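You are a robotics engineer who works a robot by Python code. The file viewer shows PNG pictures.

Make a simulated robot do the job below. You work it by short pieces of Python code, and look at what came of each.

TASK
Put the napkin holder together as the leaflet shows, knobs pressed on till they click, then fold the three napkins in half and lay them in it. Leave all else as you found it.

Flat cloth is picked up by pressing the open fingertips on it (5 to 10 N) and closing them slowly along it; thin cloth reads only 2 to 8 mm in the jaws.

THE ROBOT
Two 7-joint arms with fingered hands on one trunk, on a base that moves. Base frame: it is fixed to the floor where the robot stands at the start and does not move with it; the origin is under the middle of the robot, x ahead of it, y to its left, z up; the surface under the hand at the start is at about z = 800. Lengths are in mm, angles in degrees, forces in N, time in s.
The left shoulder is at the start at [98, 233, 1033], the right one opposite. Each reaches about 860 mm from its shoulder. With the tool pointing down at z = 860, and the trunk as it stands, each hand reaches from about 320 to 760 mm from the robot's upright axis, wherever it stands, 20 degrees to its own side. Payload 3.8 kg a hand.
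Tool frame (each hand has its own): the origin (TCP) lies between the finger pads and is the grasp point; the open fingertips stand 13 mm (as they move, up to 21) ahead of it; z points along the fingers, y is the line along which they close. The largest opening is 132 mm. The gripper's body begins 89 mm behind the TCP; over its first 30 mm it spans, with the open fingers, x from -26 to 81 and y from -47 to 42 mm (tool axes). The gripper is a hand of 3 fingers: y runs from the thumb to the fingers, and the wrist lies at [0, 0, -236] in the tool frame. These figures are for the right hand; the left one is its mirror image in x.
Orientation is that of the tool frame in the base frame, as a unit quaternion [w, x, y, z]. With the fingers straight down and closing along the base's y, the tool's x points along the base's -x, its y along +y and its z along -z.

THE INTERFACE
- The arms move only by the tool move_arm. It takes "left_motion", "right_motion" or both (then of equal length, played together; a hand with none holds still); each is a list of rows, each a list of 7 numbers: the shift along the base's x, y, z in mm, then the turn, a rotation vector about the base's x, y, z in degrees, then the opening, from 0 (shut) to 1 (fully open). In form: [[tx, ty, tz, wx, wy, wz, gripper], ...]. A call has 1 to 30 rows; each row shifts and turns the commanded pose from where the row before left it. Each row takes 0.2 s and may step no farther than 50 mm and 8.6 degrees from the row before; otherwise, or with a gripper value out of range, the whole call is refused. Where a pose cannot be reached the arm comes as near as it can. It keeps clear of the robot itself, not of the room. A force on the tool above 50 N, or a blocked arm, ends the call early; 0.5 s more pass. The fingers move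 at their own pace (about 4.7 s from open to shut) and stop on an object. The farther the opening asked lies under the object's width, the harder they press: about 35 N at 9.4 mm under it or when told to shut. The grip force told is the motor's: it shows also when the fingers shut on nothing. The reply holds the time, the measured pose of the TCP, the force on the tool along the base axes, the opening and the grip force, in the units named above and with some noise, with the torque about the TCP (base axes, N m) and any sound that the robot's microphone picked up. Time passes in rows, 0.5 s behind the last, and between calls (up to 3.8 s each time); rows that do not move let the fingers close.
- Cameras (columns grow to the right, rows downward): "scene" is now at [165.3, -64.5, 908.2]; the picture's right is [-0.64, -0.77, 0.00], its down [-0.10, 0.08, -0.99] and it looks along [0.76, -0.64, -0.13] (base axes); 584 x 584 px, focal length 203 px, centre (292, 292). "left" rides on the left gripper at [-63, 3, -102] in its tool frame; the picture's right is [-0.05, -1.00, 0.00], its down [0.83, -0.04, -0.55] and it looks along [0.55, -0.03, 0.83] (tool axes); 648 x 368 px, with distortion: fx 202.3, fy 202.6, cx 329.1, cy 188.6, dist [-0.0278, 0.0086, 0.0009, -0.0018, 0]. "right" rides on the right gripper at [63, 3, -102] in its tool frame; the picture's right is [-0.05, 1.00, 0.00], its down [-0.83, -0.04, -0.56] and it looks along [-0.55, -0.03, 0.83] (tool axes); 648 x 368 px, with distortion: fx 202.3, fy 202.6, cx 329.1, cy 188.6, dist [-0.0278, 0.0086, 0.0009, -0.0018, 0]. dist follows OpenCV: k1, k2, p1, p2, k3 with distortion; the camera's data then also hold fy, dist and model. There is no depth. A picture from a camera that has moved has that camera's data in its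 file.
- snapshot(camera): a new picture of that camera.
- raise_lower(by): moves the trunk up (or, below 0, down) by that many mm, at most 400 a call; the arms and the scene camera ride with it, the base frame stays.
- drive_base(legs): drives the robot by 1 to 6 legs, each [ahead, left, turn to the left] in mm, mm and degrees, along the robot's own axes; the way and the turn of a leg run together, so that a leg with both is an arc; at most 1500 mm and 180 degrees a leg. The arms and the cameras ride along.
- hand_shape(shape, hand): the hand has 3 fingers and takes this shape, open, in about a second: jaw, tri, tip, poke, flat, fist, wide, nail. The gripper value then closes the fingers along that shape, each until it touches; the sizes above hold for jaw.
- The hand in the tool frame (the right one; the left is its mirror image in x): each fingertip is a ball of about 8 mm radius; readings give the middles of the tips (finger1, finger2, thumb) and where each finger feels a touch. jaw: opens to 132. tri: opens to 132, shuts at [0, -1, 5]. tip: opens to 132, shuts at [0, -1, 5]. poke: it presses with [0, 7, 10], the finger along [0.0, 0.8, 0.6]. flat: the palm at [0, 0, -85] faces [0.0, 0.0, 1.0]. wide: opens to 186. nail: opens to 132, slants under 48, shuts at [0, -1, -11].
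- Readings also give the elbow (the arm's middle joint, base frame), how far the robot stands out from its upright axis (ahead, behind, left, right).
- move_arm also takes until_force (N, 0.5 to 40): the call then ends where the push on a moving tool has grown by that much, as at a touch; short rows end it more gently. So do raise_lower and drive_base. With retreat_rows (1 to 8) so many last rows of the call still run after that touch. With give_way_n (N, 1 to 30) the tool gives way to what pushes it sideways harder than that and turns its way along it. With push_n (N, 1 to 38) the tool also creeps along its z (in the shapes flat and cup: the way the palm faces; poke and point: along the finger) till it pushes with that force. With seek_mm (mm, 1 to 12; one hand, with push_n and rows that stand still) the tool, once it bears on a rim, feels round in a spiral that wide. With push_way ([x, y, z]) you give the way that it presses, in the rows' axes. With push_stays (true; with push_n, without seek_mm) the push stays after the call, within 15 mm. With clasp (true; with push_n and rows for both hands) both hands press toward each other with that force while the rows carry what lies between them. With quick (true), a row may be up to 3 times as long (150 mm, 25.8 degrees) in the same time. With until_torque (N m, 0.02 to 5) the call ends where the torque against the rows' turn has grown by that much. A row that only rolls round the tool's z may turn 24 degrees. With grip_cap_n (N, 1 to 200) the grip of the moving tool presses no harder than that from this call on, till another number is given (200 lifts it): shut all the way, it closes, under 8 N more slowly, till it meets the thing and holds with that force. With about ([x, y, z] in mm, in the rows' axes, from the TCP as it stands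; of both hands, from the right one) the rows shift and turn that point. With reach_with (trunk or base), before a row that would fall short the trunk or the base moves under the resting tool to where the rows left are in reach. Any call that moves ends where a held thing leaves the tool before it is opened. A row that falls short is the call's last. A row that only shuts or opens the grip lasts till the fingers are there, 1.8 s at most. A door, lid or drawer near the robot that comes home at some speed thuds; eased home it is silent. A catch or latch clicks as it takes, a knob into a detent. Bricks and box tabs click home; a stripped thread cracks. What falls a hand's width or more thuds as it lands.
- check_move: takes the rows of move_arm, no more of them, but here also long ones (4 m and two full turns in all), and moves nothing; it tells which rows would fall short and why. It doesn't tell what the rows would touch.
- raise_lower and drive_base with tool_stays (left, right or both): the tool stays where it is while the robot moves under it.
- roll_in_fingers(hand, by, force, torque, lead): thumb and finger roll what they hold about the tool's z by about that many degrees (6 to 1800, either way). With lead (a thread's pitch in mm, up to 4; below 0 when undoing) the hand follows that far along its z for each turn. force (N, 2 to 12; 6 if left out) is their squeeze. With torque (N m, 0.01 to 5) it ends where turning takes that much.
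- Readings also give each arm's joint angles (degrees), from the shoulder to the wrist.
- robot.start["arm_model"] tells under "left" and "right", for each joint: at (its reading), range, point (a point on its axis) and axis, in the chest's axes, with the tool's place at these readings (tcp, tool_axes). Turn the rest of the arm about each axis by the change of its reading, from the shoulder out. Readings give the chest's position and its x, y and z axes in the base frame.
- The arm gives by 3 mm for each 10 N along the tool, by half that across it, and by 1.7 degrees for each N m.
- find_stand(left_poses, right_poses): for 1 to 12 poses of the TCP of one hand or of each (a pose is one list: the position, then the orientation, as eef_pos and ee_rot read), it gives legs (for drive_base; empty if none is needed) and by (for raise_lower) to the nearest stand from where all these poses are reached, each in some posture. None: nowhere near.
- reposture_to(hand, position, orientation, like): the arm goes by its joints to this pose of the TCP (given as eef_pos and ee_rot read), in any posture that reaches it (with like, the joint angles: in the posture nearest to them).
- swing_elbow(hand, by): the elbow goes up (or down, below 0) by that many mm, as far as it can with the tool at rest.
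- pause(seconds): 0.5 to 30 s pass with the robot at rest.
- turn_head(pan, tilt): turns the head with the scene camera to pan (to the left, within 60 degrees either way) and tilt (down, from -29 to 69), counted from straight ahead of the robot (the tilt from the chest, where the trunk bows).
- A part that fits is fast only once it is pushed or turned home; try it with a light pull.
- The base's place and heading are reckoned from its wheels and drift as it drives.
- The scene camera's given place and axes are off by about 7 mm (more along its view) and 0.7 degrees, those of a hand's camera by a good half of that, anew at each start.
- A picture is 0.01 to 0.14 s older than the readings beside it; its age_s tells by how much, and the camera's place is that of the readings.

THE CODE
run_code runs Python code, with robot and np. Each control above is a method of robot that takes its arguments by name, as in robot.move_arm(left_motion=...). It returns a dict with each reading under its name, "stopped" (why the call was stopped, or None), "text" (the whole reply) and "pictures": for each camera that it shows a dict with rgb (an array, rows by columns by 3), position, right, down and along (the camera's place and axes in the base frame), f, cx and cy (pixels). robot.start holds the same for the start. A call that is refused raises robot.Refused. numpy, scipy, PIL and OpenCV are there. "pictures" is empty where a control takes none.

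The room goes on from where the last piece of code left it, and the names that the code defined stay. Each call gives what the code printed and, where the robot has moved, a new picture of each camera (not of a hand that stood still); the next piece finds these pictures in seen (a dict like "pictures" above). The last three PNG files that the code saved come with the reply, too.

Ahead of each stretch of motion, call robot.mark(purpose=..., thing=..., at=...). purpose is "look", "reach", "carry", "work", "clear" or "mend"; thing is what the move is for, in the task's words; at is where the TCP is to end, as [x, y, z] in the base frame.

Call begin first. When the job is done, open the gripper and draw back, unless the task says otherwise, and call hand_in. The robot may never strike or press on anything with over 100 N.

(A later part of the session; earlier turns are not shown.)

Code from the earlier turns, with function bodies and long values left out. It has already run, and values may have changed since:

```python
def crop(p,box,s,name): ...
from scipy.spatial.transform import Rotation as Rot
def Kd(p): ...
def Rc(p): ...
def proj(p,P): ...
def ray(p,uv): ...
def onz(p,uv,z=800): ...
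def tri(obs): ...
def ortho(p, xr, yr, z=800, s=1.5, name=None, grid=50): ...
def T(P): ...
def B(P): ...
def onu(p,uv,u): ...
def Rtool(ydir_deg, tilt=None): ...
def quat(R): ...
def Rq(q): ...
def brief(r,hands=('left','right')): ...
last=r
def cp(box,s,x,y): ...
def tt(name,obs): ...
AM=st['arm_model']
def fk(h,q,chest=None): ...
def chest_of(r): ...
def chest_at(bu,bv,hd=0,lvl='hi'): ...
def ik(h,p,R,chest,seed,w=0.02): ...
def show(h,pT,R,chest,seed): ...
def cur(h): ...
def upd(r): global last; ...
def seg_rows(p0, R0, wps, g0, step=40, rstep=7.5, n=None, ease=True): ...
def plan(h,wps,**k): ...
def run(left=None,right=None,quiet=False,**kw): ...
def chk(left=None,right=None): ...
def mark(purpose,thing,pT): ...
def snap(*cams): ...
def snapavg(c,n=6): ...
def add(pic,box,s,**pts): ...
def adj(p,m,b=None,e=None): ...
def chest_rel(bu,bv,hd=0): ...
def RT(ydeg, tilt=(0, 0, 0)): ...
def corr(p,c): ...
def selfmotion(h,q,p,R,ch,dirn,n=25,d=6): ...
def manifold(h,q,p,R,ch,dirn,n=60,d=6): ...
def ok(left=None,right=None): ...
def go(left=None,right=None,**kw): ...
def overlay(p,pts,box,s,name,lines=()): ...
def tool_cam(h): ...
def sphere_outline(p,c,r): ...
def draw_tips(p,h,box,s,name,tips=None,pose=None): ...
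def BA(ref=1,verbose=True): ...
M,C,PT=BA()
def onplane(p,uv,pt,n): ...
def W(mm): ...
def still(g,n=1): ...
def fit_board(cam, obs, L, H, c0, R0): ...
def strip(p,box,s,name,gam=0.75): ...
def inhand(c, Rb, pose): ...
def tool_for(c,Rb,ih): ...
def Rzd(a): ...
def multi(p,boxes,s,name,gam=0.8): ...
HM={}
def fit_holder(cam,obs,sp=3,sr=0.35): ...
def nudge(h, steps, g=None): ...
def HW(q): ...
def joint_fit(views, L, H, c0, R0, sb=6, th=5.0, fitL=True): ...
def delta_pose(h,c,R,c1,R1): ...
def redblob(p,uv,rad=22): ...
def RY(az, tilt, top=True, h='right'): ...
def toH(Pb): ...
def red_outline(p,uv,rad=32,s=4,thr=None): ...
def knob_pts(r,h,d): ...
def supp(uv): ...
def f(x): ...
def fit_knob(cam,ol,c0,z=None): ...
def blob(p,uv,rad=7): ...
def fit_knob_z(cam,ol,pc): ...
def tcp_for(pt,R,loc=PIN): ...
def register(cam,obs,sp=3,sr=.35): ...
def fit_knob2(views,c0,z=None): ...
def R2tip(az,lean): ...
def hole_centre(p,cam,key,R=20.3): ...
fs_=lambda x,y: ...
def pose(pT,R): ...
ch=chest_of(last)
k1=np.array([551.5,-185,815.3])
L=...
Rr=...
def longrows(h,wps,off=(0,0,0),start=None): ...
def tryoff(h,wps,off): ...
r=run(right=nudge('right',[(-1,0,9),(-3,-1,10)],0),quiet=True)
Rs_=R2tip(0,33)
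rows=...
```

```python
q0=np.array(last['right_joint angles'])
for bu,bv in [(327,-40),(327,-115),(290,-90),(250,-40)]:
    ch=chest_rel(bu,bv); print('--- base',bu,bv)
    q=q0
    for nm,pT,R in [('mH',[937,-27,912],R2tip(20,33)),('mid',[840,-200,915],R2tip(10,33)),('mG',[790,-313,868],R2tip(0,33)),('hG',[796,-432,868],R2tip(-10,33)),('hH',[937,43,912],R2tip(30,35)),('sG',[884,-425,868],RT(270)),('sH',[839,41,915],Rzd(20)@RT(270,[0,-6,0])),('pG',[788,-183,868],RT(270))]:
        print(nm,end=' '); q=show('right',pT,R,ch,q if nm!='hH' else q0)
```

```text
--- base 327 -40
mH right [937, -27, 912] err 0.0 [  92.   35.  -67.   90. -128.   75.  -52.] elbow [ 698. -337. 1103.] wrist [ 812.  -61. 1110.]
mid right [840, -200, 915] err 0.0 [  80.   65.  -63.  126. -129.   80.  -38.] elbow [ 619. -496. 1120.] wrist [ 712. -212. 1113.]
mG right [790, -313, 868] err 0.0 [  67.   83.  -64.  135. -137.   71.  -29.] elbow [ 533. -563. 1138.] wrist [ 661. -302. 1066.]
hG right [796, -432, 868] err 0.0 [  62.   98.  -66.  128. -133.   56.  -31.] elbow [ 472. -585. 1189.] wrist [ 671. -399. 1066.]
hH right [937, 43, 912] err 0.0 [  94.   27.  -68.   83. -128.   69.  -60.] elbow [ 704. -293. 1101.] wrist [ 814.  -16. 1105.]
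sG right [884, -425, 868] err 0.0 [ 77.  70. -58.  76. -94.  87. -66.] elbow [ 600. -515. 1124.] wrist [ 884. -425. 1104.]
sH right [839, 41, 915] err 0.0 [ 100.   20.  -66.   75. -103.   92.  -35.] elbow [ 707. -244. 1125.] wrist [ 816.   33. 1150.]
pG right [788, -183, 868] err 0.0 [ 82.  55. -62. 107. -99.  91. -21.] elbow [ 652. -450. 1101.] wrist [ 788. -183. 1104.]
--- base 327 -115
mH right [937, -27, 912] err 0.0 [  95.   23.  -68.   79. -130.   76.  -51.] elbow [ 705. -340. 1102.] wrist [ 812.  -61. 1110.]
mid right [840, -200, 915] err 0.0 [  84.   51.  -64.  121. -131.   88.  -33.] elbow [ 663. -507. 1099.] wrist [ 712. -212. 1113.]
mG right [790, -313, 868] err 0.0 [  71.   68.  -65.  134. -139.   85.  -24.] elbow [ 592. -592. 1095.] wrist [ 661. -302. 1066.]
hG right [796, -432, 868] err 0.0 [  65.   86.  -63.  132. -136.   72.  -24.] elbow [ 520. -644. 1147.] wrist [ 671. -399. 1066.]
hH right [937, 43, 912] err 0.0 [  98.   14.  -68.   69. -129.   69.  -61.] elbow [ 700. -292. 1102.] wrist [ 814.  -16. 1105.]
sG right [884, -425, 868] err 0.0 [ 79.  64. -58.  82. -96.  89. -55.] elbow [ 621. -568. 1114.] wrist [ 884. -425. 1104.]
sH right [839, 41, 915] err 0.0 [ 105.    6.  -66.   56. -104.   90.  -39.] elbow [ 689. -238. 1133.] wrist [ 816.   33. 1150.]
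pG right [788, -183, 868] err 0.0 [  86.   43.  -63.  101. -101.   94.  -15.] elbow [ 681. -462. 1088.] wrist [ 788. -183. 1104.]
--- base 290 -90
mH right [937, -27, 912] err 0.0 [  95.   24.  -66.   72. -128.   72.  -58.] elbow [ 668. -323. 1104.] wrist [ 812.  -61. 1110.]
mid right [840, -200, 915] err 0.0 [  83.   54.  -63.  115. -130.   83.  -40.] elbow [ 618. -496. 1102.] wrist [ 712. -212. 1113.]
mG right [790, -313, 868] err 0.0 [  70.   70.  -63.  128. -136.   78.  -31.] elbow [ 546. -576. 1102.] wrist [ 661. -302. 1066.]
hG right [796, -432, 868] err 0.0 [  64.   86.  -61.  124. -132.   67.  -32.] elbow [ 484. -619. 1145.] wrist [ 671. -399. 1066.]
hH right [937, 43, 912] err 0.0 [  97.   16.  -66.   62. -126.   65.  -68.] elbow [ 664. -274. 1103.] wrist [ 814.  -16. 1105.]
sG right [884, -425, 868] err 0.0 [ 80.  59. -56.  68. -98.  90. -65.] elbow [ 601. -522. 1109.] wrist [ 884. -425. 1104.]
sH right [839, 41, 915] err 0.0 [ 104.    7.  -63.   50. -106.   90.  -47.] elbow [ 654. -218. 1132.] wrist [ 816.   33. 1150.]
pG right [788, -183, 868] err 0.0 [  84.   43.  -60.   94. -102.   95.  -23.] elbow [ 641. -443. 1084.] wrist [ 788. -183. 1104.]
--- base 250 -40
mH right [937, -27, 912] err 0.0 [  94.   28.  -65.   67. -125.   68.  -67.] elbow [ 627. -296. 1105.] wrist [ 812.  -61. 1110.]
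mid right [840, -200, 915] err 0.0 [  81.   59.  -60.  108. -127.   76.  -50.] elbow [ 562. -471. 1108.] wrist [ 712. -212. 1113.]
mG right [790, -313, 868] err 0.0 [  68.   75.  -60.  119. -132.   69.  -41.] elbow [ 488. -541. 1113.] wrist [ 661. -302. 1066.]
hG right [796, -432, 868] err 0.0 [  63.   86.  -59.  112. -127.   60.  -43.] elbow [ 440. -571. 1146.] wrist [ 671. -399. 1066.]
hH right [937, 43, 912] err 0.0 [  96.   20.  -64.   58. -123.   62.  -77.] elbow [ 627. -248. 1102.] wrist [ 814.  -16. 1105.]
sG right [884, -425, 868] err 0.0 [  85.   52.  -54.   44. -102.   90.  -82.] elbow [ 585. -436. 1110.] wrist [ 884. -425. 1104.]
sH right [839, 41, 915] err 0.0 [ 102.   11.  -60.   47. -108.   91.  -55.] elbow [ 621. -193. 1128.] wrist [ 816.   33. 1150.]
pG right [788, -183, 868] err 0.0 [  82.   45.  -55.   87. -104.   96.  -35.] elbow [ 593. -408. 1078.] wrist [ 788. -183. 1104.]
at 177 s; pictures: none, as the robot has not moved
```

```python
mark('clear','knob',[815,-300,945])
rows=plan('right',[([960,92,916],R2tip(10,39),W(12)),([925,55,928],R2tip(10,39),W(30)),([865,-60,945],R2tip(8,37),W(55)),([825,-200,945],R2tip(3,35),W(62)),([815,-300,945],Rs_,W(62))],step=45)
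r=go(right=rows)
for off in [(0,0,0),(0,-50,0),(-50,0,0),(-75,0,0),(-65,-40,0),(-75,-25,0),(-110,0,0)]:
    for yd in (180,160):
        wps=[(k1+[50,60,100],RT(yd)),(k1+[0,0,40],None),(k1,None),(k1+[50,60,100],None),([801,389,920],RT(190)),([801,389,878],None)]
        print(off,yd,tryoff('left',wps,off)[:200].replace('\n',' | '))
```

```text
t 180.3 stopped None base [292.1, -152.1, -20.5] chest [302.2, -153.5, 1147.0] out [530.0, 280.0, 610.0, 580.0] travel [-442.0, 39.0]
right T [ 815.  -300.4  942.3] F [ 0.1 -1.6  1.4] tq [0.27, 0.05, 0.14] w 61.8 g 0.2 j [73.0, 81.4, -54.6, 131.7, -122.8, 78.4, -36.9] el [ 545.8 -554.3 1154.2]
  > right joints allow a turn about the tool's z of: [240.0, -140.0]
(0, 0, 0) 180 every row is in reach | left fingertips at the last pose, as now bent (base frame): [[863.0, 101.0, 872.0], [858.0, 78.0, 872.0], [913.0, 79.0, 872.0]]
(0, 0, 0) 160 every row is in reach | left fingertips at the last pose, as now bent (base frame): [[863.0, 101.0, 872.0], [858.0, 78.0, 872.0], [913.0, 79.0, 872.0]]
(0, -50, 0) 180 every row is in reach | left fingertips at the last pose, as now bent (base frame): [[880.0, 148.0, 872.0], [876.0, 125.0, 872.0], [930.0, 126.0, 872.0]]
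(0, -50, 0) 160 every row is in reach | left fingertips at the last pose, as now bent (base frame): [[880.0, 148.0, 872.0], [876.0, 125.0, 872.0], [930.0, 126.0, 872.0]]
(-50, 0, 0) 180 every row is in reach | left fingertips at the last pose, as now bent (base frame): [[910.0, 84.0, 872.0], [905.0, 60.0, 872.0], [960.0, 62.0, 872.0]]
(-50, 0, 0) 160 every row is in reach | left fingertips at the last pose, as now bent (base frame): [[910.0, 84.0, 872.0], [905.0, 60.0, 872.0], [960.0, 62.0, 872.0]]
(-75, 0, 0) 180 every row is in reach | left fingertips at the last pose, as now bent (base frame): [[933.0, 75.0, 872.0], [929.0, 52.0, 872.0], [983.0, 53.0, 872.0]]
(-75, 0, 0) 160 every row is in reach | left fingertips at the last pose, as now bent (base frame): [[933.0, 75.0, 872.0], [929.0, 52.0, 872.0], [983.0, 53.0, 872.0]]
(-65, -40, 0) 180 every row is in reach | left fingertips at the last pose, as now bent (base frame): [[938.0, 116.0, 872.0], [933.0, 93.0, 872.0], [988.0, 94.0, 872.0]]
(-65, -40, 0) 160 every row is in reach | left fingertips at the last pose, as now bent (base frame): [[938.0, 116.0, 872.0], [933.0, 93.0, 872.0], [988.0, 94.0, 872.0]]
(-75, -25, 0) 180 every row is in reach | left fingertips at the last pose, as now bent (base frame): [[942.0, 99.0, 872.0], [937.0, 75.0, 872.0], [992.0, 77.0, 872.0]]
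(-75, -25, 0) 160 every row is in reach | left fingertips at the last pose, as now bent (base frame): [[942.0, 99.0, 872.0], [937.0, 75.0, 872.0], [992.0, 77.0, 872.0]]
(-110, 0, 0) 180 every row is in reach | left fingertips at the last pose, as now bent (base frame): [[966.0, 63.0, 872.0], [961.0, 39.0, 872.0], [1016.0, 41.0, 872.0]]
(-110, 0, 0) 160 every row is in reach | left fingertips at the last pose, as now bent (base frame): [[966.0, 63.0, 872.0], [961.0, 39.0, 872.0], [1016.0, 41.0, 872.0]]
at 180 s; pictures: scene, right
```

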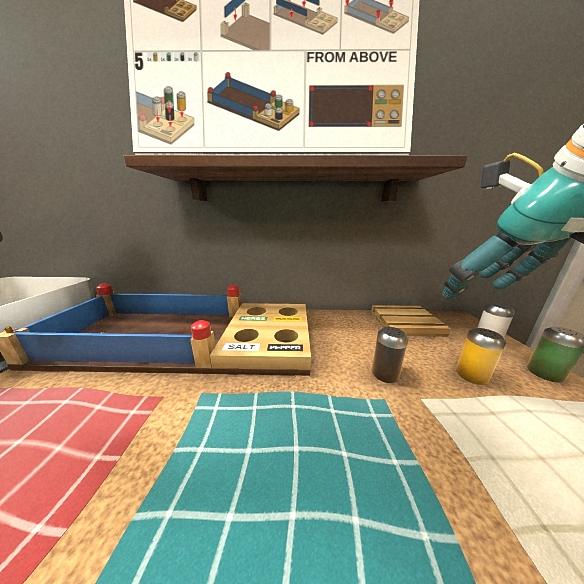

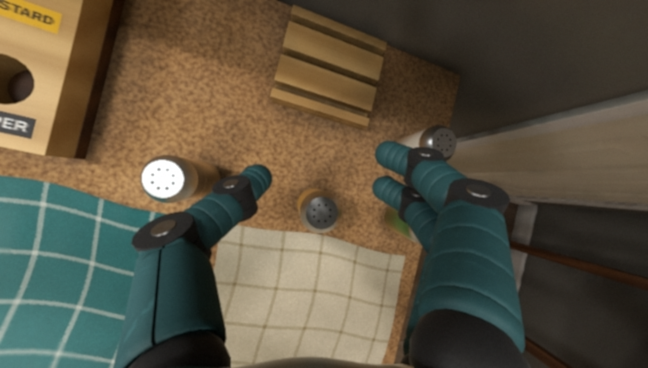

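```python
p_=robot.start['pictures']['scene']; print(T(p_['position']),T(p_['along']*100))
overlay(p_,{'el':[545,-554,1154],'tb':[465,-488,800],'tb2':[1025,-488,800],'a':[545,-650,1154],'b':[800,-650,1154],'c':[800,-650,0],'d':[545,-650,0]},(0,0,584,584),1.7,'a.png')
ps=snapavg('scene',4); print(T(ps['position']))
for off in [(0,0,0),(-50,0,0),(-75,-25,0)]:
    o=np.array(off,float)
    rows=plan('left',[(k1+[120,250,140]-o,RT(185),None),(k1+[30,40,90]-o,RT(180),None),(k1+[0,0,40]-o,None,None),(k1-o,None,None)],step=30)
    print(off,len(rows)); chk(left=rows)
    ch=chest_rel(327+off[0],-40+off[1]); q=np.array(last['left_joint angles'])
    for pT in (k1+[120,250,140],k1+[30,40,90],k1): q=show('left',pT,RT(180),ch,q)
```

```text
[177.4  -2.7 908.2] [ 93.5 -33.1 -12.7]
[ 529.2  -38.3 1026.5]
(0, 0, 0) 22
every row is in reach
left fingertips at the last pose, as now bent (base frame): [[432.0, -346.0, 810.0], [423.0, -368.0, 810.0], [477.0, -376.0, 810.0]]
left [671.5  65.  955.3] err 0.0 [103.  59. -72. 130. -82.  87.  93.] elbow [ 660.  364. 1202.] wrist [ 672.   65. 1192.]
left [ 581.5 -145.   905.3] err 0.0 [110.  16. -78. 112. -90.  85. 119.] elbow [ 702.  128. 1168.] wrist [ 582. -145. 1142.]
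left [ 551.5 -185.   815.3] err 0.0 [ 104.    4.  -88.  104. -100.   79.  122.] elbow [ 683.   77. 1112.] wrist [ 552. -185. 1052.]
(-50, 0, 0) 22
every row is in reach
left fingertips at the last pose, as now bent (base frame): [[479.0, -363.0, 810.0], [470.0, -386.0, 810.0], [524.0, -394.0, 810.0]]
left [671.5  65.  955.3] err 0.0 [103.  58. -73. 120. -83.  88.  84.] elbow [ 614.  358. 1198.] wrist [ 672.   65. 1192.]
left [ 581.5 -145.   905.3] err 0.0 [109.  18. -78. 106. -90.  85. 109.] elbow [ 655.  144. 1165.] wrist [ 582. -145. 1142.]
left [ 551.5 -185.   815.3] err 0.0 [103.   7. -86.  98. -99.  79. 112.] elbow [ 639.   95. 1111.] wrist [ 552. -185. 1052.]
(-75, -25, 0) 21
every row is in reach
left fingertips at the last pose, as now bent (base frame): [[511.0, -349.0, 810.0], [502.0, -371.0, 810.0], [556.0, -379.0, 810.0]]
left [671.5  65.  955.3] err 0.0 [101.  61. -72. 116. -83.  88.  77.] elbow [ 579.  350. 1197.] wrist [ 672.   65. 1192.]
left [ 581.5 -145.   905.3] err 0.0 [107.  23. -78. 107. -90.  86. 105.] elbow [ 634.  149. 1163.] wrist [ 582. -145. 1142.]
left [ 551.5 -185.   815.3] err 0.0 [ 101.   12.  -86.  100. -100.   80.  109.] elbow [ 622.  100. 1108.] wrist [ 552. -185. 1052.]
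at 180 s; pictures: scene, a.png
```

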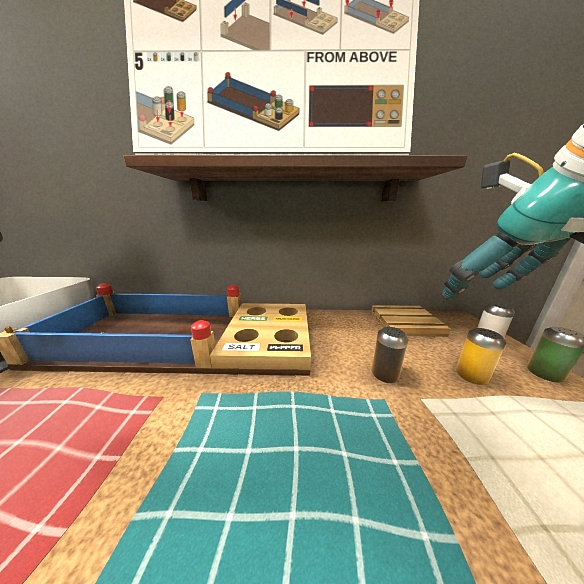

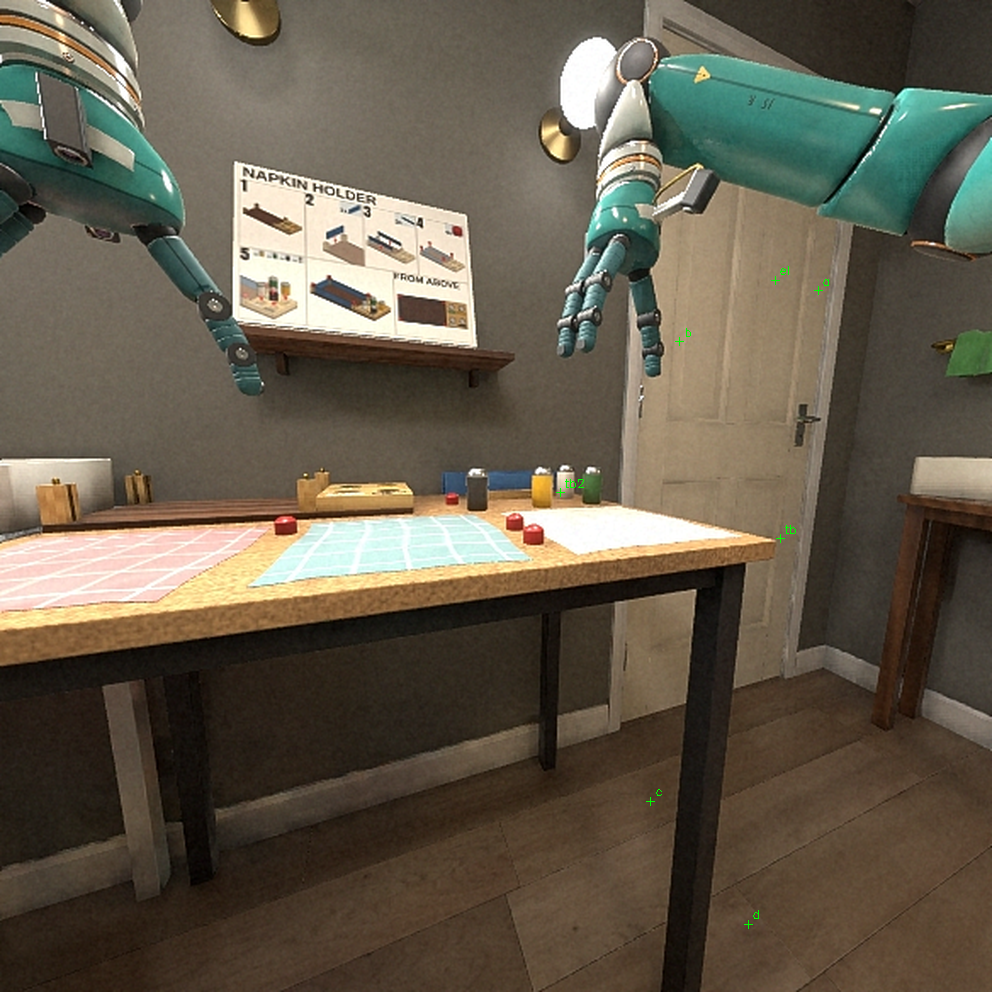

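```python
shR0=corr(snapavg('right',6),'right'); shS0=snapavg('scene',6)
try: shS0=corr(shS0,'scene')
except Exception as e: print('no scene corr',e)
mark('reach','knob',[665,330,960])
r=upd(robot.drive_base(legs=[[-75,0,0]])); brief(r)
print(T([*r['robot x, y, heading'][:2],0]))
f1=multi(shS0,[(365,315,415,390),(450,315,510,390),(470,295,525,345),(524,315,584,390)],6,'a.png')
```

```text
t 181.2 stopped None base [215.1, -124.0, -20.8] chest [223.7, -124.2, 1147.1] out [520.0, 280.0, 610.0, 580.0] travel [-442.0, 39.0]
left T [658.  329.6 963.2] F [-0.4  0.  -0.1] tq [0.0, -0.01, -0.01] w 35.1 g 0.0 j [87.7, 96.9, -68.8, 114.6, -78.6, 83.7, 48.2] el [ 414.4  494.9 1224. ]
right T [ 731.3 -301.2  945.1] F [-0.8 -1.7  1.6] tq [0.26, -0.02, 0.16] w 61.8 g 0.0 j [73.1, 81.4, -54.6, 131.7, -122.8, 78.5, -36.9] el [ 466.9 -553.6 1154.2]
[244.9 -41.1   0. ]
at 181 s; pictures: scene, right, left, a.png
```

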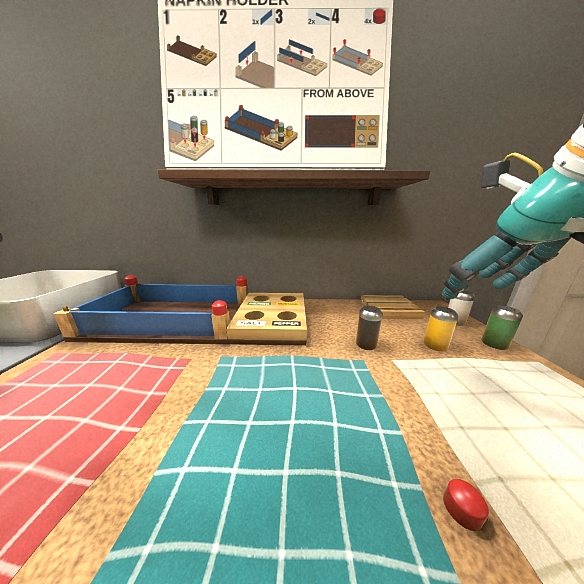

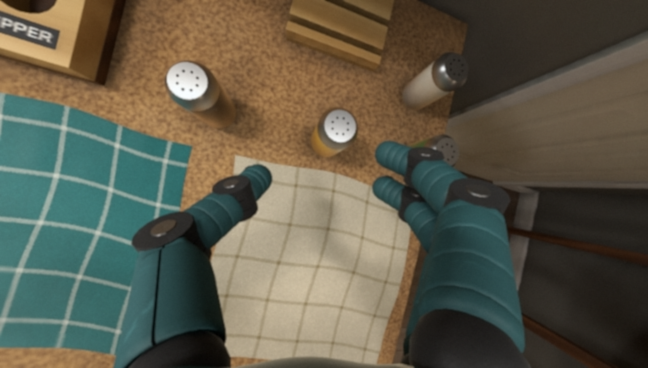

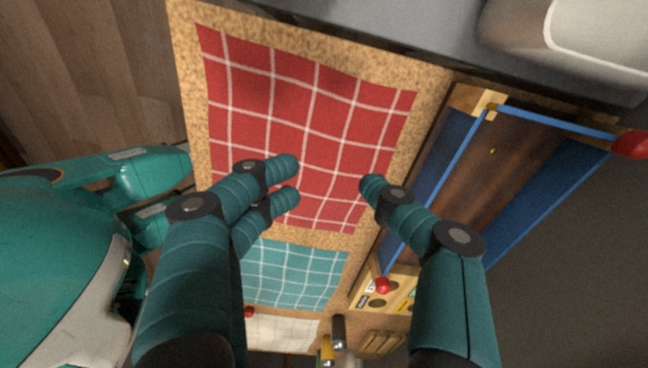

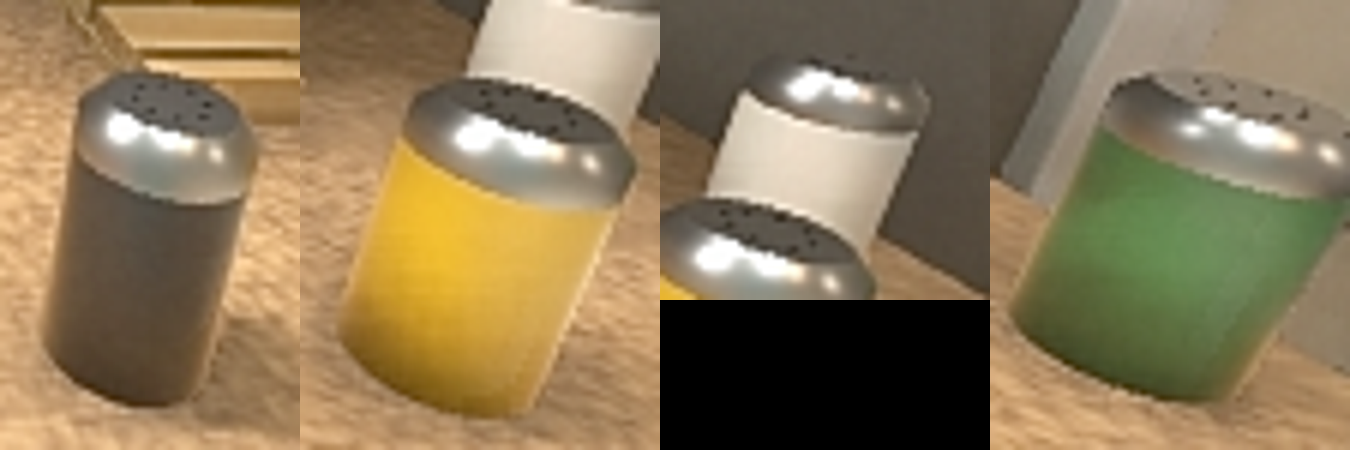

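```python
print(list(M.keys()), HM)
shS1=corr(snapavg('scene',6),'scene') if 'scene' in M else snapavg('scene',6)
shR1=corr(snapavg('right',6),'right'); L1=corr(snapavg('left',6),'left')
pts={'FR':[797.6,94.5,862.7],'FL':[801.2,389.5,871.7],'BR':[963,92.5,881],'BL':[966.6,387.5,881],'S':[839.3,40.7,836],'P':[839.3,-28.2,836],'H':[934.9,39.9,836],'M':[934.5,-29.6,836]}
overlay(shS1,pts,(40,260,320,360),4.5,'a.png'); overlay(shS0,pts,(0,270,320,380),4,'b.png')
overlay(L1,pts,(340,60,648,340),3.5,'c.png')
```

```text
['scene', 'left', 'right'] {'FR': array([0., 0., 0.]), 'FR_fl': array([-12.15,  12.15,   0.  ]), 'FR_fr': array([-12.15, -12.15,   0.  ]), 'FR_bl': array([12.15, 12.15,  0.  ]), 'FR_br': array([ 12.15, -12.15,   0.  ]), 'FL': array([  0., 295.,   0.]), 'FL_fl': array([-12.15, 307.15,   0.  ]), 'FL_fr': array([-12.15, 282.85,   0.  ]), 'FL_bl': array([ 12.15, 307.15,   0.  ]), 'FL_br': array([ 12.15, 282.85,   0.  ]), 'BR': array([165.4,   0. ,   0. ]), 'BR_fl': array([153.25,  12.15,   0.  ]), 'BR_fr': array([153.25, -12.15,   0.  ]), 'BR_bl': array([177.55,  12.15,   0.  ]), 'BR_br': array([177.55, -12.15,   0.  ]), 'BL': array([165.4, 295. ,   0. ]), 'BL_fl': array([153.25, 307.15,   0.  ]), 'BL_fr': array([153.25, 282.85,   0.  ]), 'BL_bl': array([177.55, 307.15,   0.  ]), 'BL_br': array([177.55, 282.85,   0.  ]), 'screwL': array([ 80.9819826 , 243.62957652, -50.95743721]), 'screwR': array([ 80.80583729,  53.47320211, -50.52823328]), 'hS': array([ 42.38789185, -53.27354718, -26.71488608]), 'hP': array([  43.19065843, -122.21176972,  -26.70315514]), 'hH': array([137.99467733, -52.96718368, -26.29903288]), 'hM': array([ 138.37160144, -122.38537791,  -26.4903239 ]), 'bFR': array([ -12.61071923, -161.73847732,  -27.39448737]), 'bBR': array([ 178.60826876, -161.64721389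,  -25.59021065]), 'FR_sb': array([ 3.4 , 12.15,  0.  ]), 'BL_s': array([153.25, 298.4 ,   0.  ]), 'BL_base_fl': array([153.25, 307.15, -51.9 ])}
at 181 s; pictures: a.png, b.png, c.png
```

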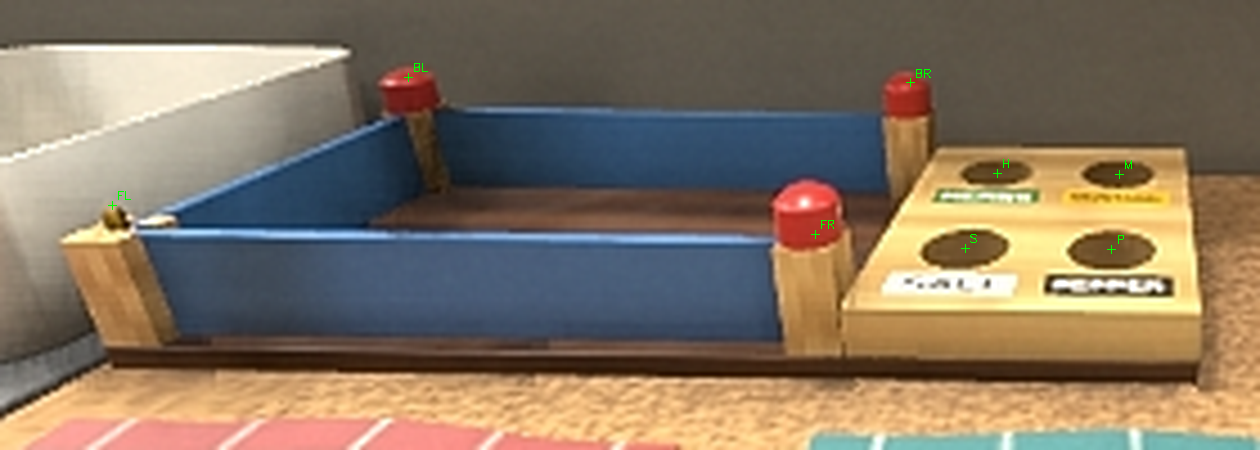

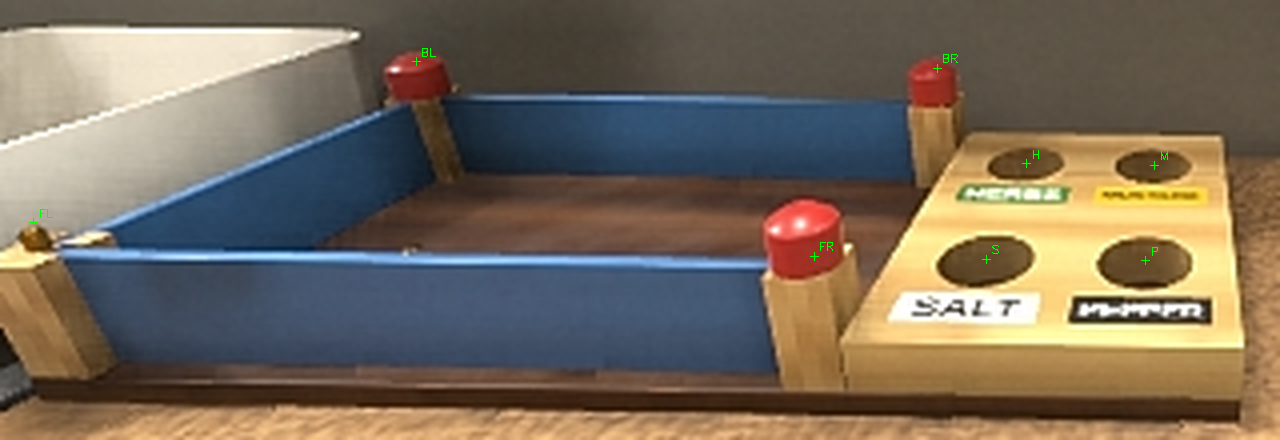

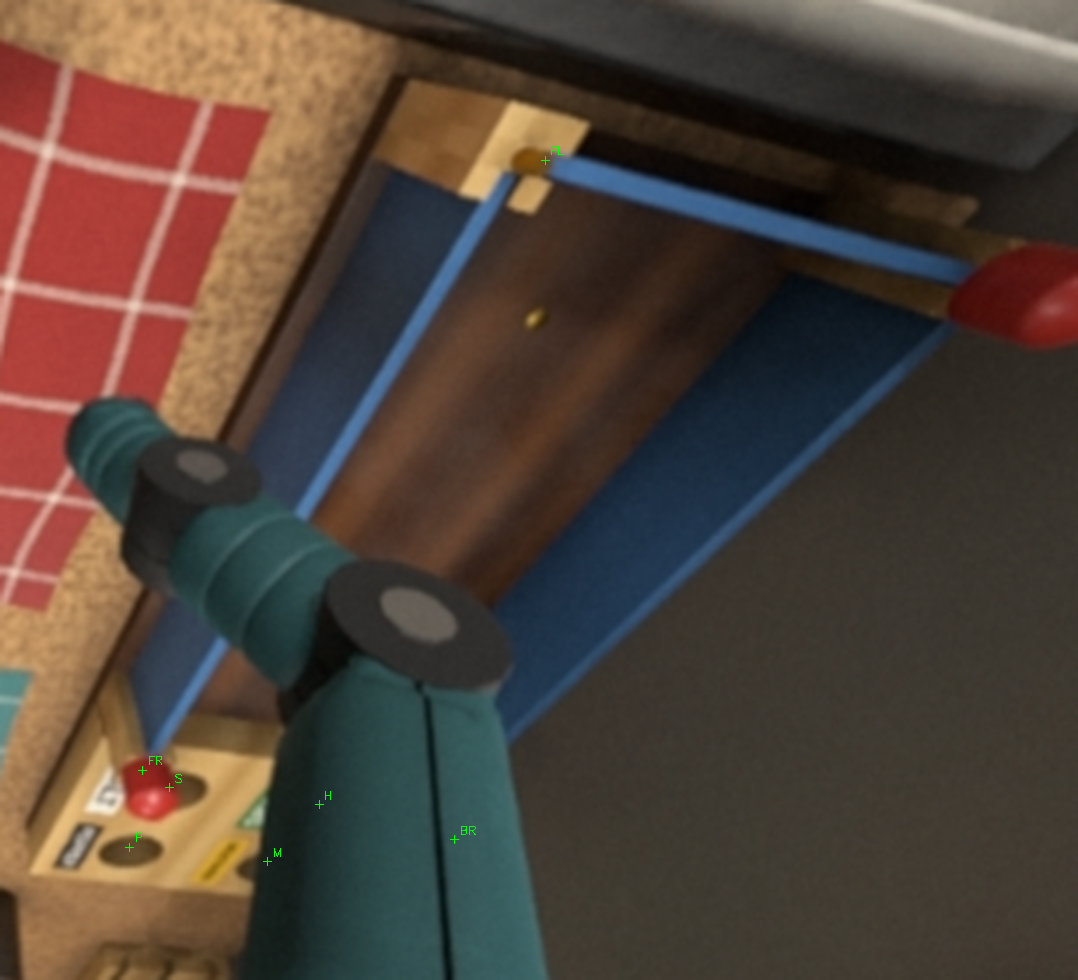

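```python
ol=red_outline(shS1,(466,505),rad=36); kk=fit_knob(shS1,ol,[551,-185,801],801)
k1=np.array([kk[0],kk[1],815.3])
Rk=RT(180)
mark('reach','knob',k1)
rows=plan('left',[(k1+[60,160,120],RT(182),W(48)),(k1+[10,25,75],Rk,W(48)),(k1+[0,0,45],None,W(48))],step=48)
r=go(left=rows)
pl=corr(snapavg('left',6),'left'); uv=proj(pl,B(k1-[0,0,5])); print(uv)
ol2=red_outline(pl,uv); k2=fit_knob(pl,ol2,[*k1[:2],801],801); k3=fit_knob(pl,ol2,[*k1[:2],801])
print(r['left_fingertips'])
```

```text
knob [ 549.8 -183.6  801. ] 0.61
t 184.3 stopped None base [215.1, -124.0, -20.8] chest [228.5, -125.9, 1147.7] out [530.0, 280.0, 310.0, 580.0] travel [-442.0, 39.0]
left T [ 553.6 -184.5  857.9] F [0.1 0.  0. ] tq [0.01, 0.04, 0.01] w 46.9 g 0.1 j [103.6, 10.1, -79.9, 95.4, -95.8, 84.7, 106.1] el [ 613.2  107.  1125. ]
  > left joints allow a turn about the tool's z of: [270.0, -70.0]
[323.93258136 154.60298432]
knob [ 549.5 -185.3  801. ] 1.06
knob [ 549.4 -185.8  799.8] 0.93
[[-12.4, 31.3, 4.6], [12.3, 31.5, 5.1], [-0.1, -33.2, 6.1]]
at 184 s; pictures: scene, right, left
```

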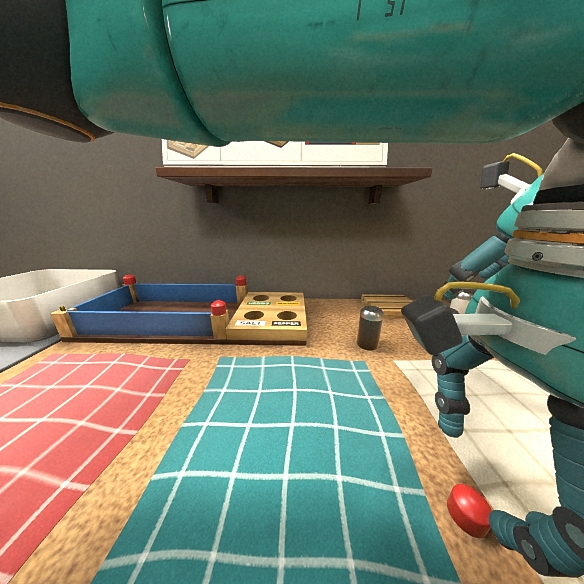

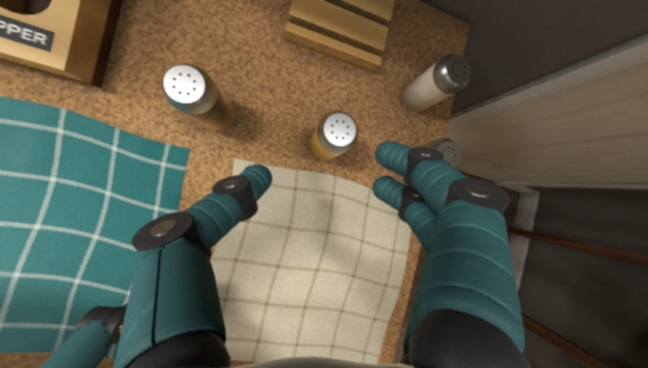

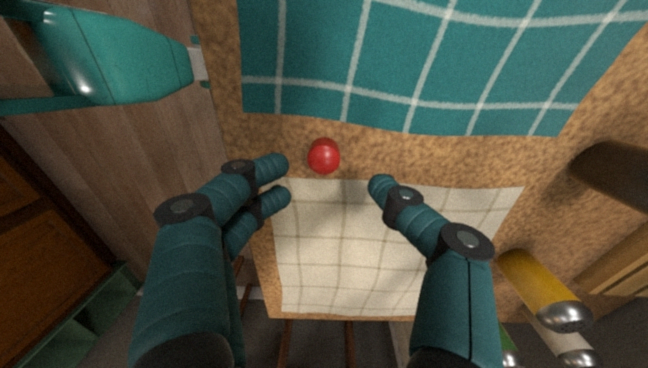

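```python
kg=np.array([551.0,-185.3,815.5])
mark('reach','knob',kg)
rows=plan('left',[(kg+[0,0,20],Rk,W(42)),(kg+[0,0,5],None,W(38)),(kg,None,W(36))],n=5)
r=go(left=rows)
pl=corr(snapavg('left',4),'left'); uv=proj(pl,B(k1-[0,0,5])); ol2=red_outline(pl,uv); k3=fit_knob(pl,ol2,[*k1[:2],801])
print(r['left_fingertips'],r.get('left_touch'))
```

```text
t 185.8 stopped None base [215.1, -124.0, -20.8] chest [228.4, -126.0, 1147.7] out [530.0, 280.0, 310.0, 580.0] travel [-442.0, 39.0]
left T [ 551.5 -185.4  815.9] F [ 0.4 -0.1  0. ] tq [0.04, 0.06, 0.0] w 37.8 g 0.0 j [100.3, 8.4, -83.9, 93.7, -100.2, 81.5, 106.7] el [ 608.9  104.2 1101. ]
  > left joints allow a turn about the tool's z of: [280.0, -80.0]
knob [ 549.8 -185.   800.8] 0.87
[[-11.4, 25.8, 5.2], [12.0, 26.1, 4.5], [-0.2, -26.8, 4.0]] None
at 186 s; pictures: scene, left
```

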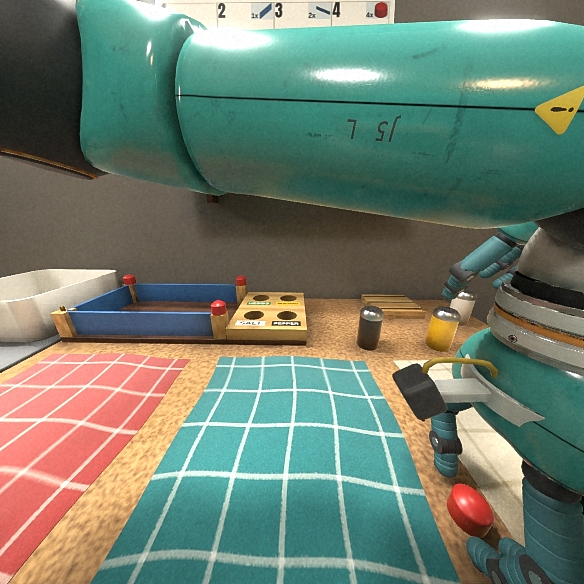

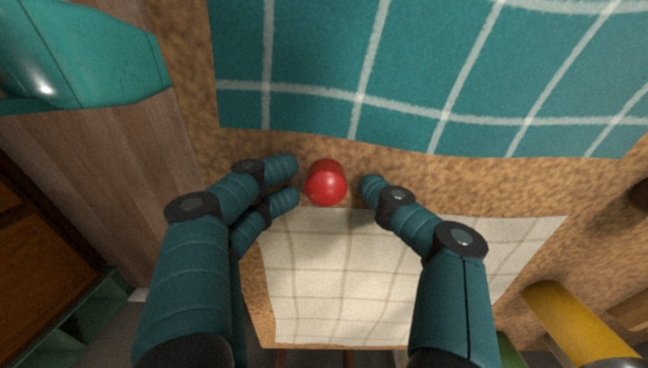

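```python
r=run(left=still(W(15),1))
print(r['left_fingertips'],r.get('left_touch'))
pl=corr(snapavg('left',4),'left'); uv=proj(pl,B(k1-[0,0,5])); strip(pl,(270,130,390,230),8,'a.png')
ol2=red_outline(pl,uv); k3=fit_knob(pl,ol2,[*k1[:2],801],801)
pp,RR=cur('left'); print('knob in tool',RR.T@(B(k3)-pp))
```

```text
t 187.1 stopped None base [215.1, -124.0, -20.8] chest [228.5, -126.0, 1147.7] out [530.0, 280.0, 310.0, 580.0] travel [-442.0, 39.0]
left T [ 551.5 -185.5  815.9] F [ 0.2 -0.2 -0.2] tq [0.04, 0.03, 0.0] w 20.7 g 15.2 j [100.2, 8.4, -83.9, 93.8, -100.2, 81.5, 106.7] el [ 608.9  104.2 1101. ]
  > left_mean force: [0.05, -0.18, -0.07]
  > left_touch: [[-7.5, 11.9, 5.1], [7.6, 13.3, 4.8], [0.3, -10.9, 3.9]]
  > right_mean force: [-0.64, -1.47, 1.35]
  > left joints allow a turn about the tool's z of: [280.0, -80.0]
[[-11.7, 16.9, 5.0], [11.8, 17.4, 4.9], [0.3, -17.7, 2.5]] [[-7.5, 11.9, 5.1], [7.6, 13.3, 4.8], [0.3, -10.9, 3.9]]
knob [ 549.6 -185.1  801. ] 2.37
knob in tool [-0.41037173  1.96839342 14.89479256]
at 187 s; pictures: scene, left, a.png
```

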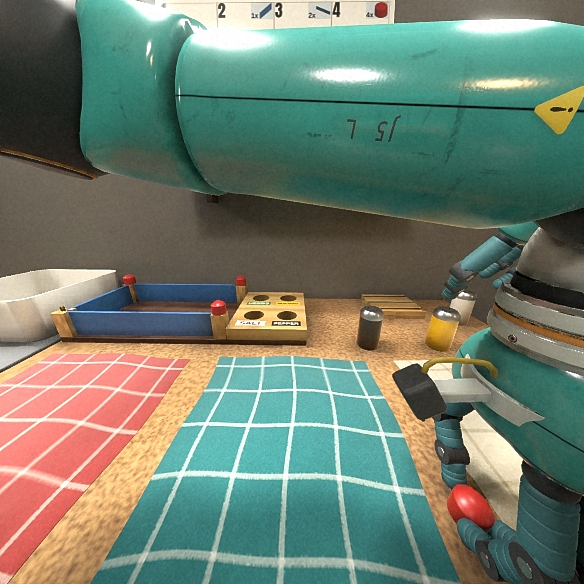

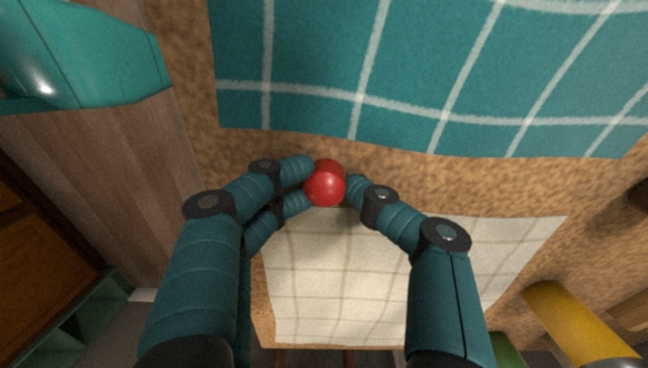

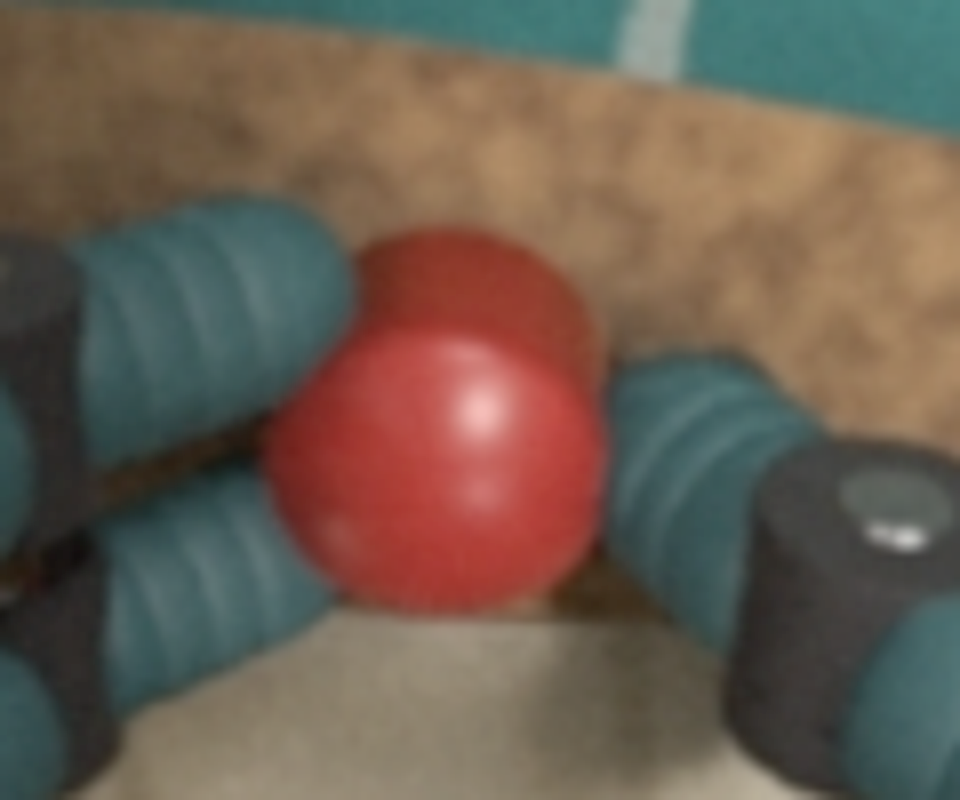

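```python
KL=np.array([-0.2,1.9,14.9])
pF=tcp_for([801.2,389.5,904],Rk,KL); print(pF)
mark('carry','knob',tcp_for([801.2,389.5,866],Rk,KL))
rows=plan('left',[(kg+[3,3,25],Rk,None),(kg+[40,80,90],None,None),(pF+[-50,-90,20],None,None),(pF,None,None)],step=48)
r=go(left=rows)
pl=corr(snapavg('left',8),'left'); ps=corr(snapavg('scene',6),'scene')
uv=proj(pl,B([801.2,389.5,862.7])); print(uv); bx=(int(uv[0])-50,int(uv[1])-35,int(uv[0])+50,int(uv[1])+60)
strip(pl,bx,10,'a.png')
overlay(pl,{k:HW(HM[k]) for k in ('FL','FL_fl','FL_fr','FL_bl','FL_br')},bx,10,'b.png')
print(bx,r['left_fingertips'])
```

```text
[803.0974148  389.27680262 918.9       ]
t 190.8 stopped None base [215.1, -124.0, -20.8] chest [228.8, -126.0, 1147.2] out [620.0, 280.0, 560.0, 580.0] travel [-442.0, 39.0]
left T [802.3 390.  918.2] F [-0.1 -0.1 -0.4] tq [0.02, -0.01, 0.0] w 19.4 g 14.9 j [88.8, 76.3, -72.7, 72.7, -83.2, 85.0, 15.7] el [ 510.   447.4 1177.9]
  > left_touch: [[-7.7, 11.7, 4.3], [8.2, 11.8, 6.0], [-0.3, -9.9, 4.3]]
  > left joints allow a turn about the tool's z of: [180.0, -150.0]
[327.57778316 151.98131509]
(277, 116, 377, 211) [[-11.7, 16.1, 4.8], [13.0, 15.9, 5.2], [0.3, -17.7, 2.5]]
at 191 s; pictures: scene, left, a.png, b.png
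```

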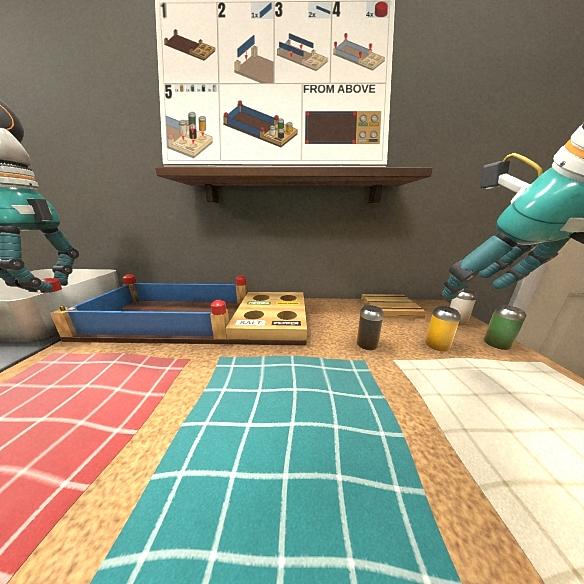

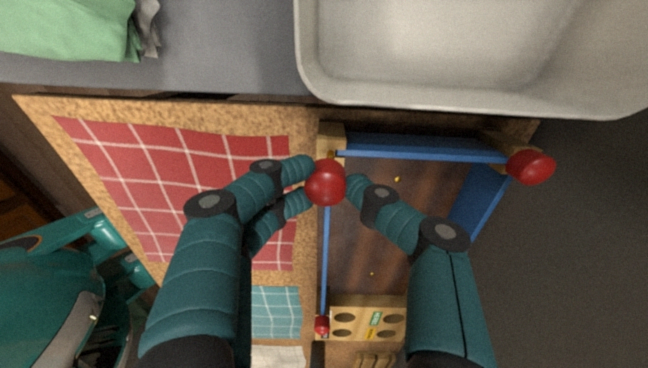

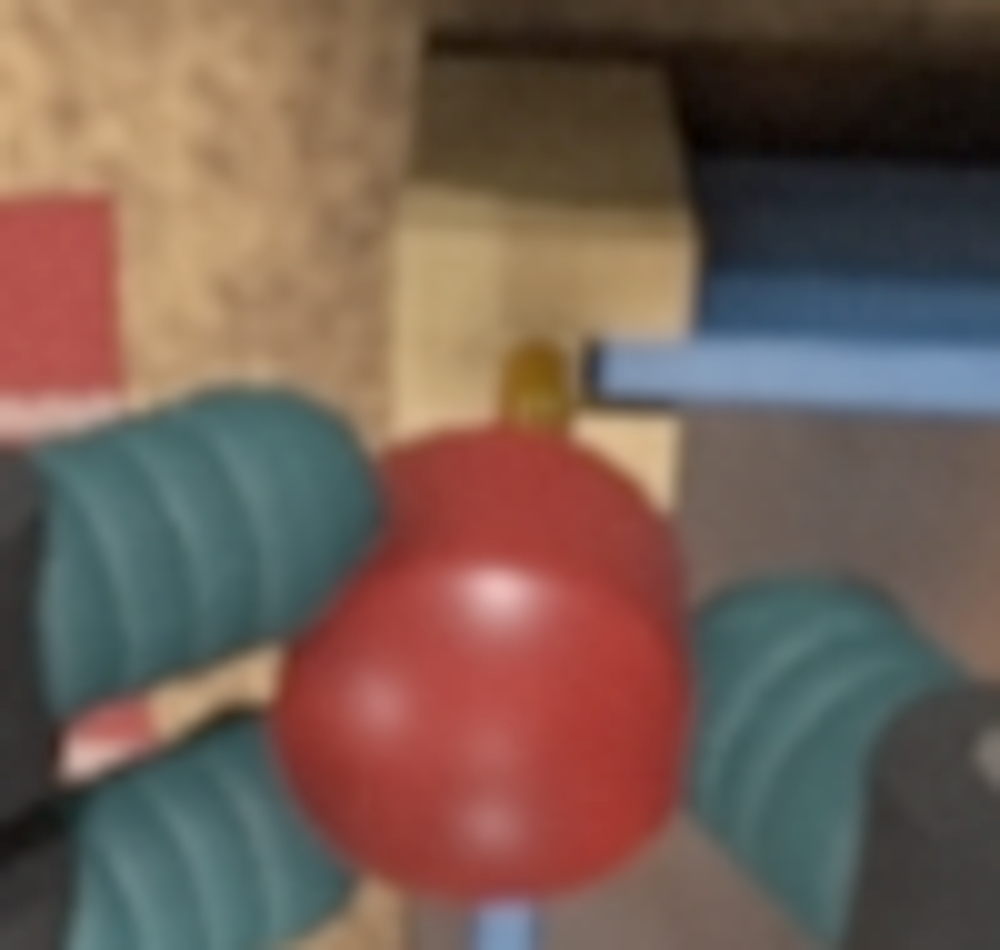

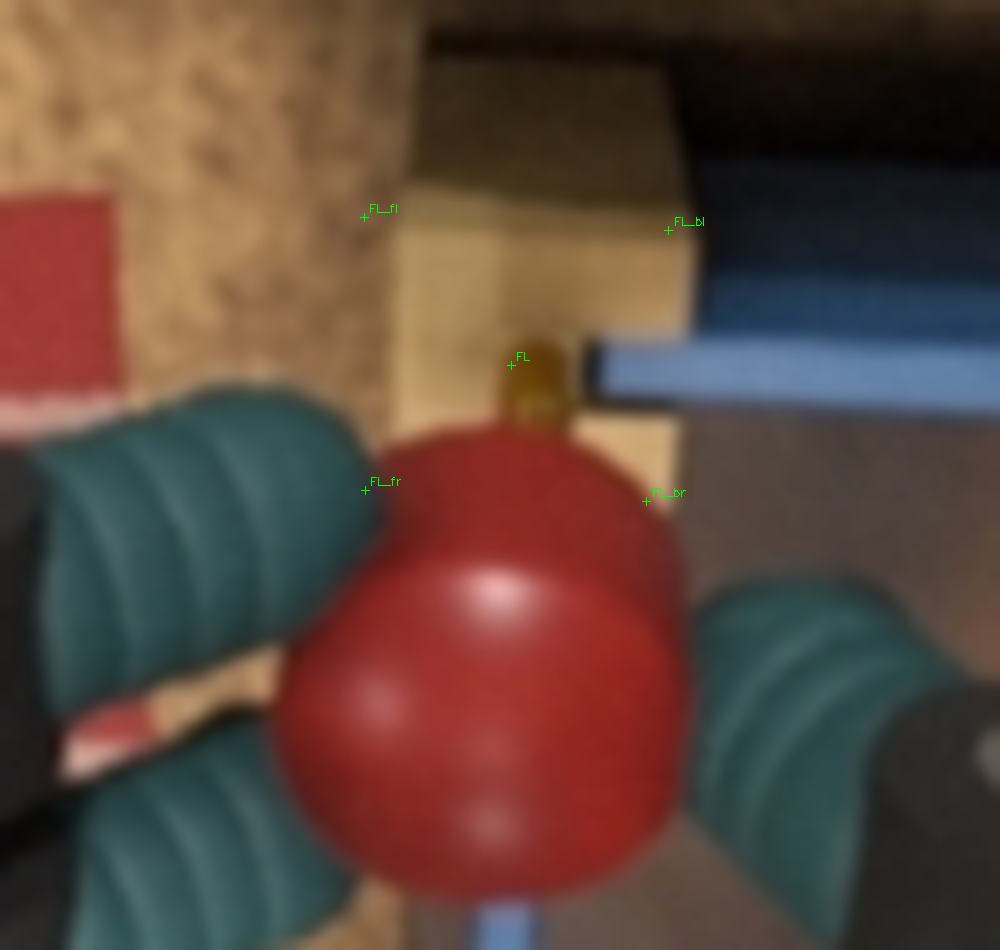

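```python
HM['FL_base_fl']=np.array([-12.15,307.15,-51.9]); HM['FL_base_bl']=np.array([12.15,307.15,-51.9])
f2=multi(pl,[(325,305,400,342),(385,168,410,190),(360,262,385,285)],10,'a.png')
obs={'FL_fl':cp(bx,10,392,222),'FL_bl':cp(bx,10,698,238),'FL':cp(bx,10,538,373),'FL_base_fl':cp(bx,10,426,58),'FL_base_bl':cp(bx,10,662,68)}
obs['screwL']=blob(pl,(397,179),5); obs['screwR']=blob(pl,(372,273),4)
print(obs)
for k in ('screwL','screwR','hS','hP','hH','hM'): print(k,proj(pl,B(HW(HM[k]))).round(1))
```

```text
{'FL_fl': (315.7, 137.7), 'FL_bl': (346.3, 139.3), 'FL': (330.3, 152.8), 'FL_base_fl': (319.1, 121.3), 'FL_base_bl': (342.7, 122.3), 'screwL': (np.float64(396.51737543636943), np.float64(178.83219612821327)), 'screwR': (np.float64(371.4914089347079), np.float64(273.45990836197024))}
screwL [394.2 177.5]
screwR [369.5 272.9]
hS [342.9 316.6]
hP [340.6 331.9]
hH [392.2 317.5]
hM [385.2 332.7]
at 191 s; pictures: a.png
```

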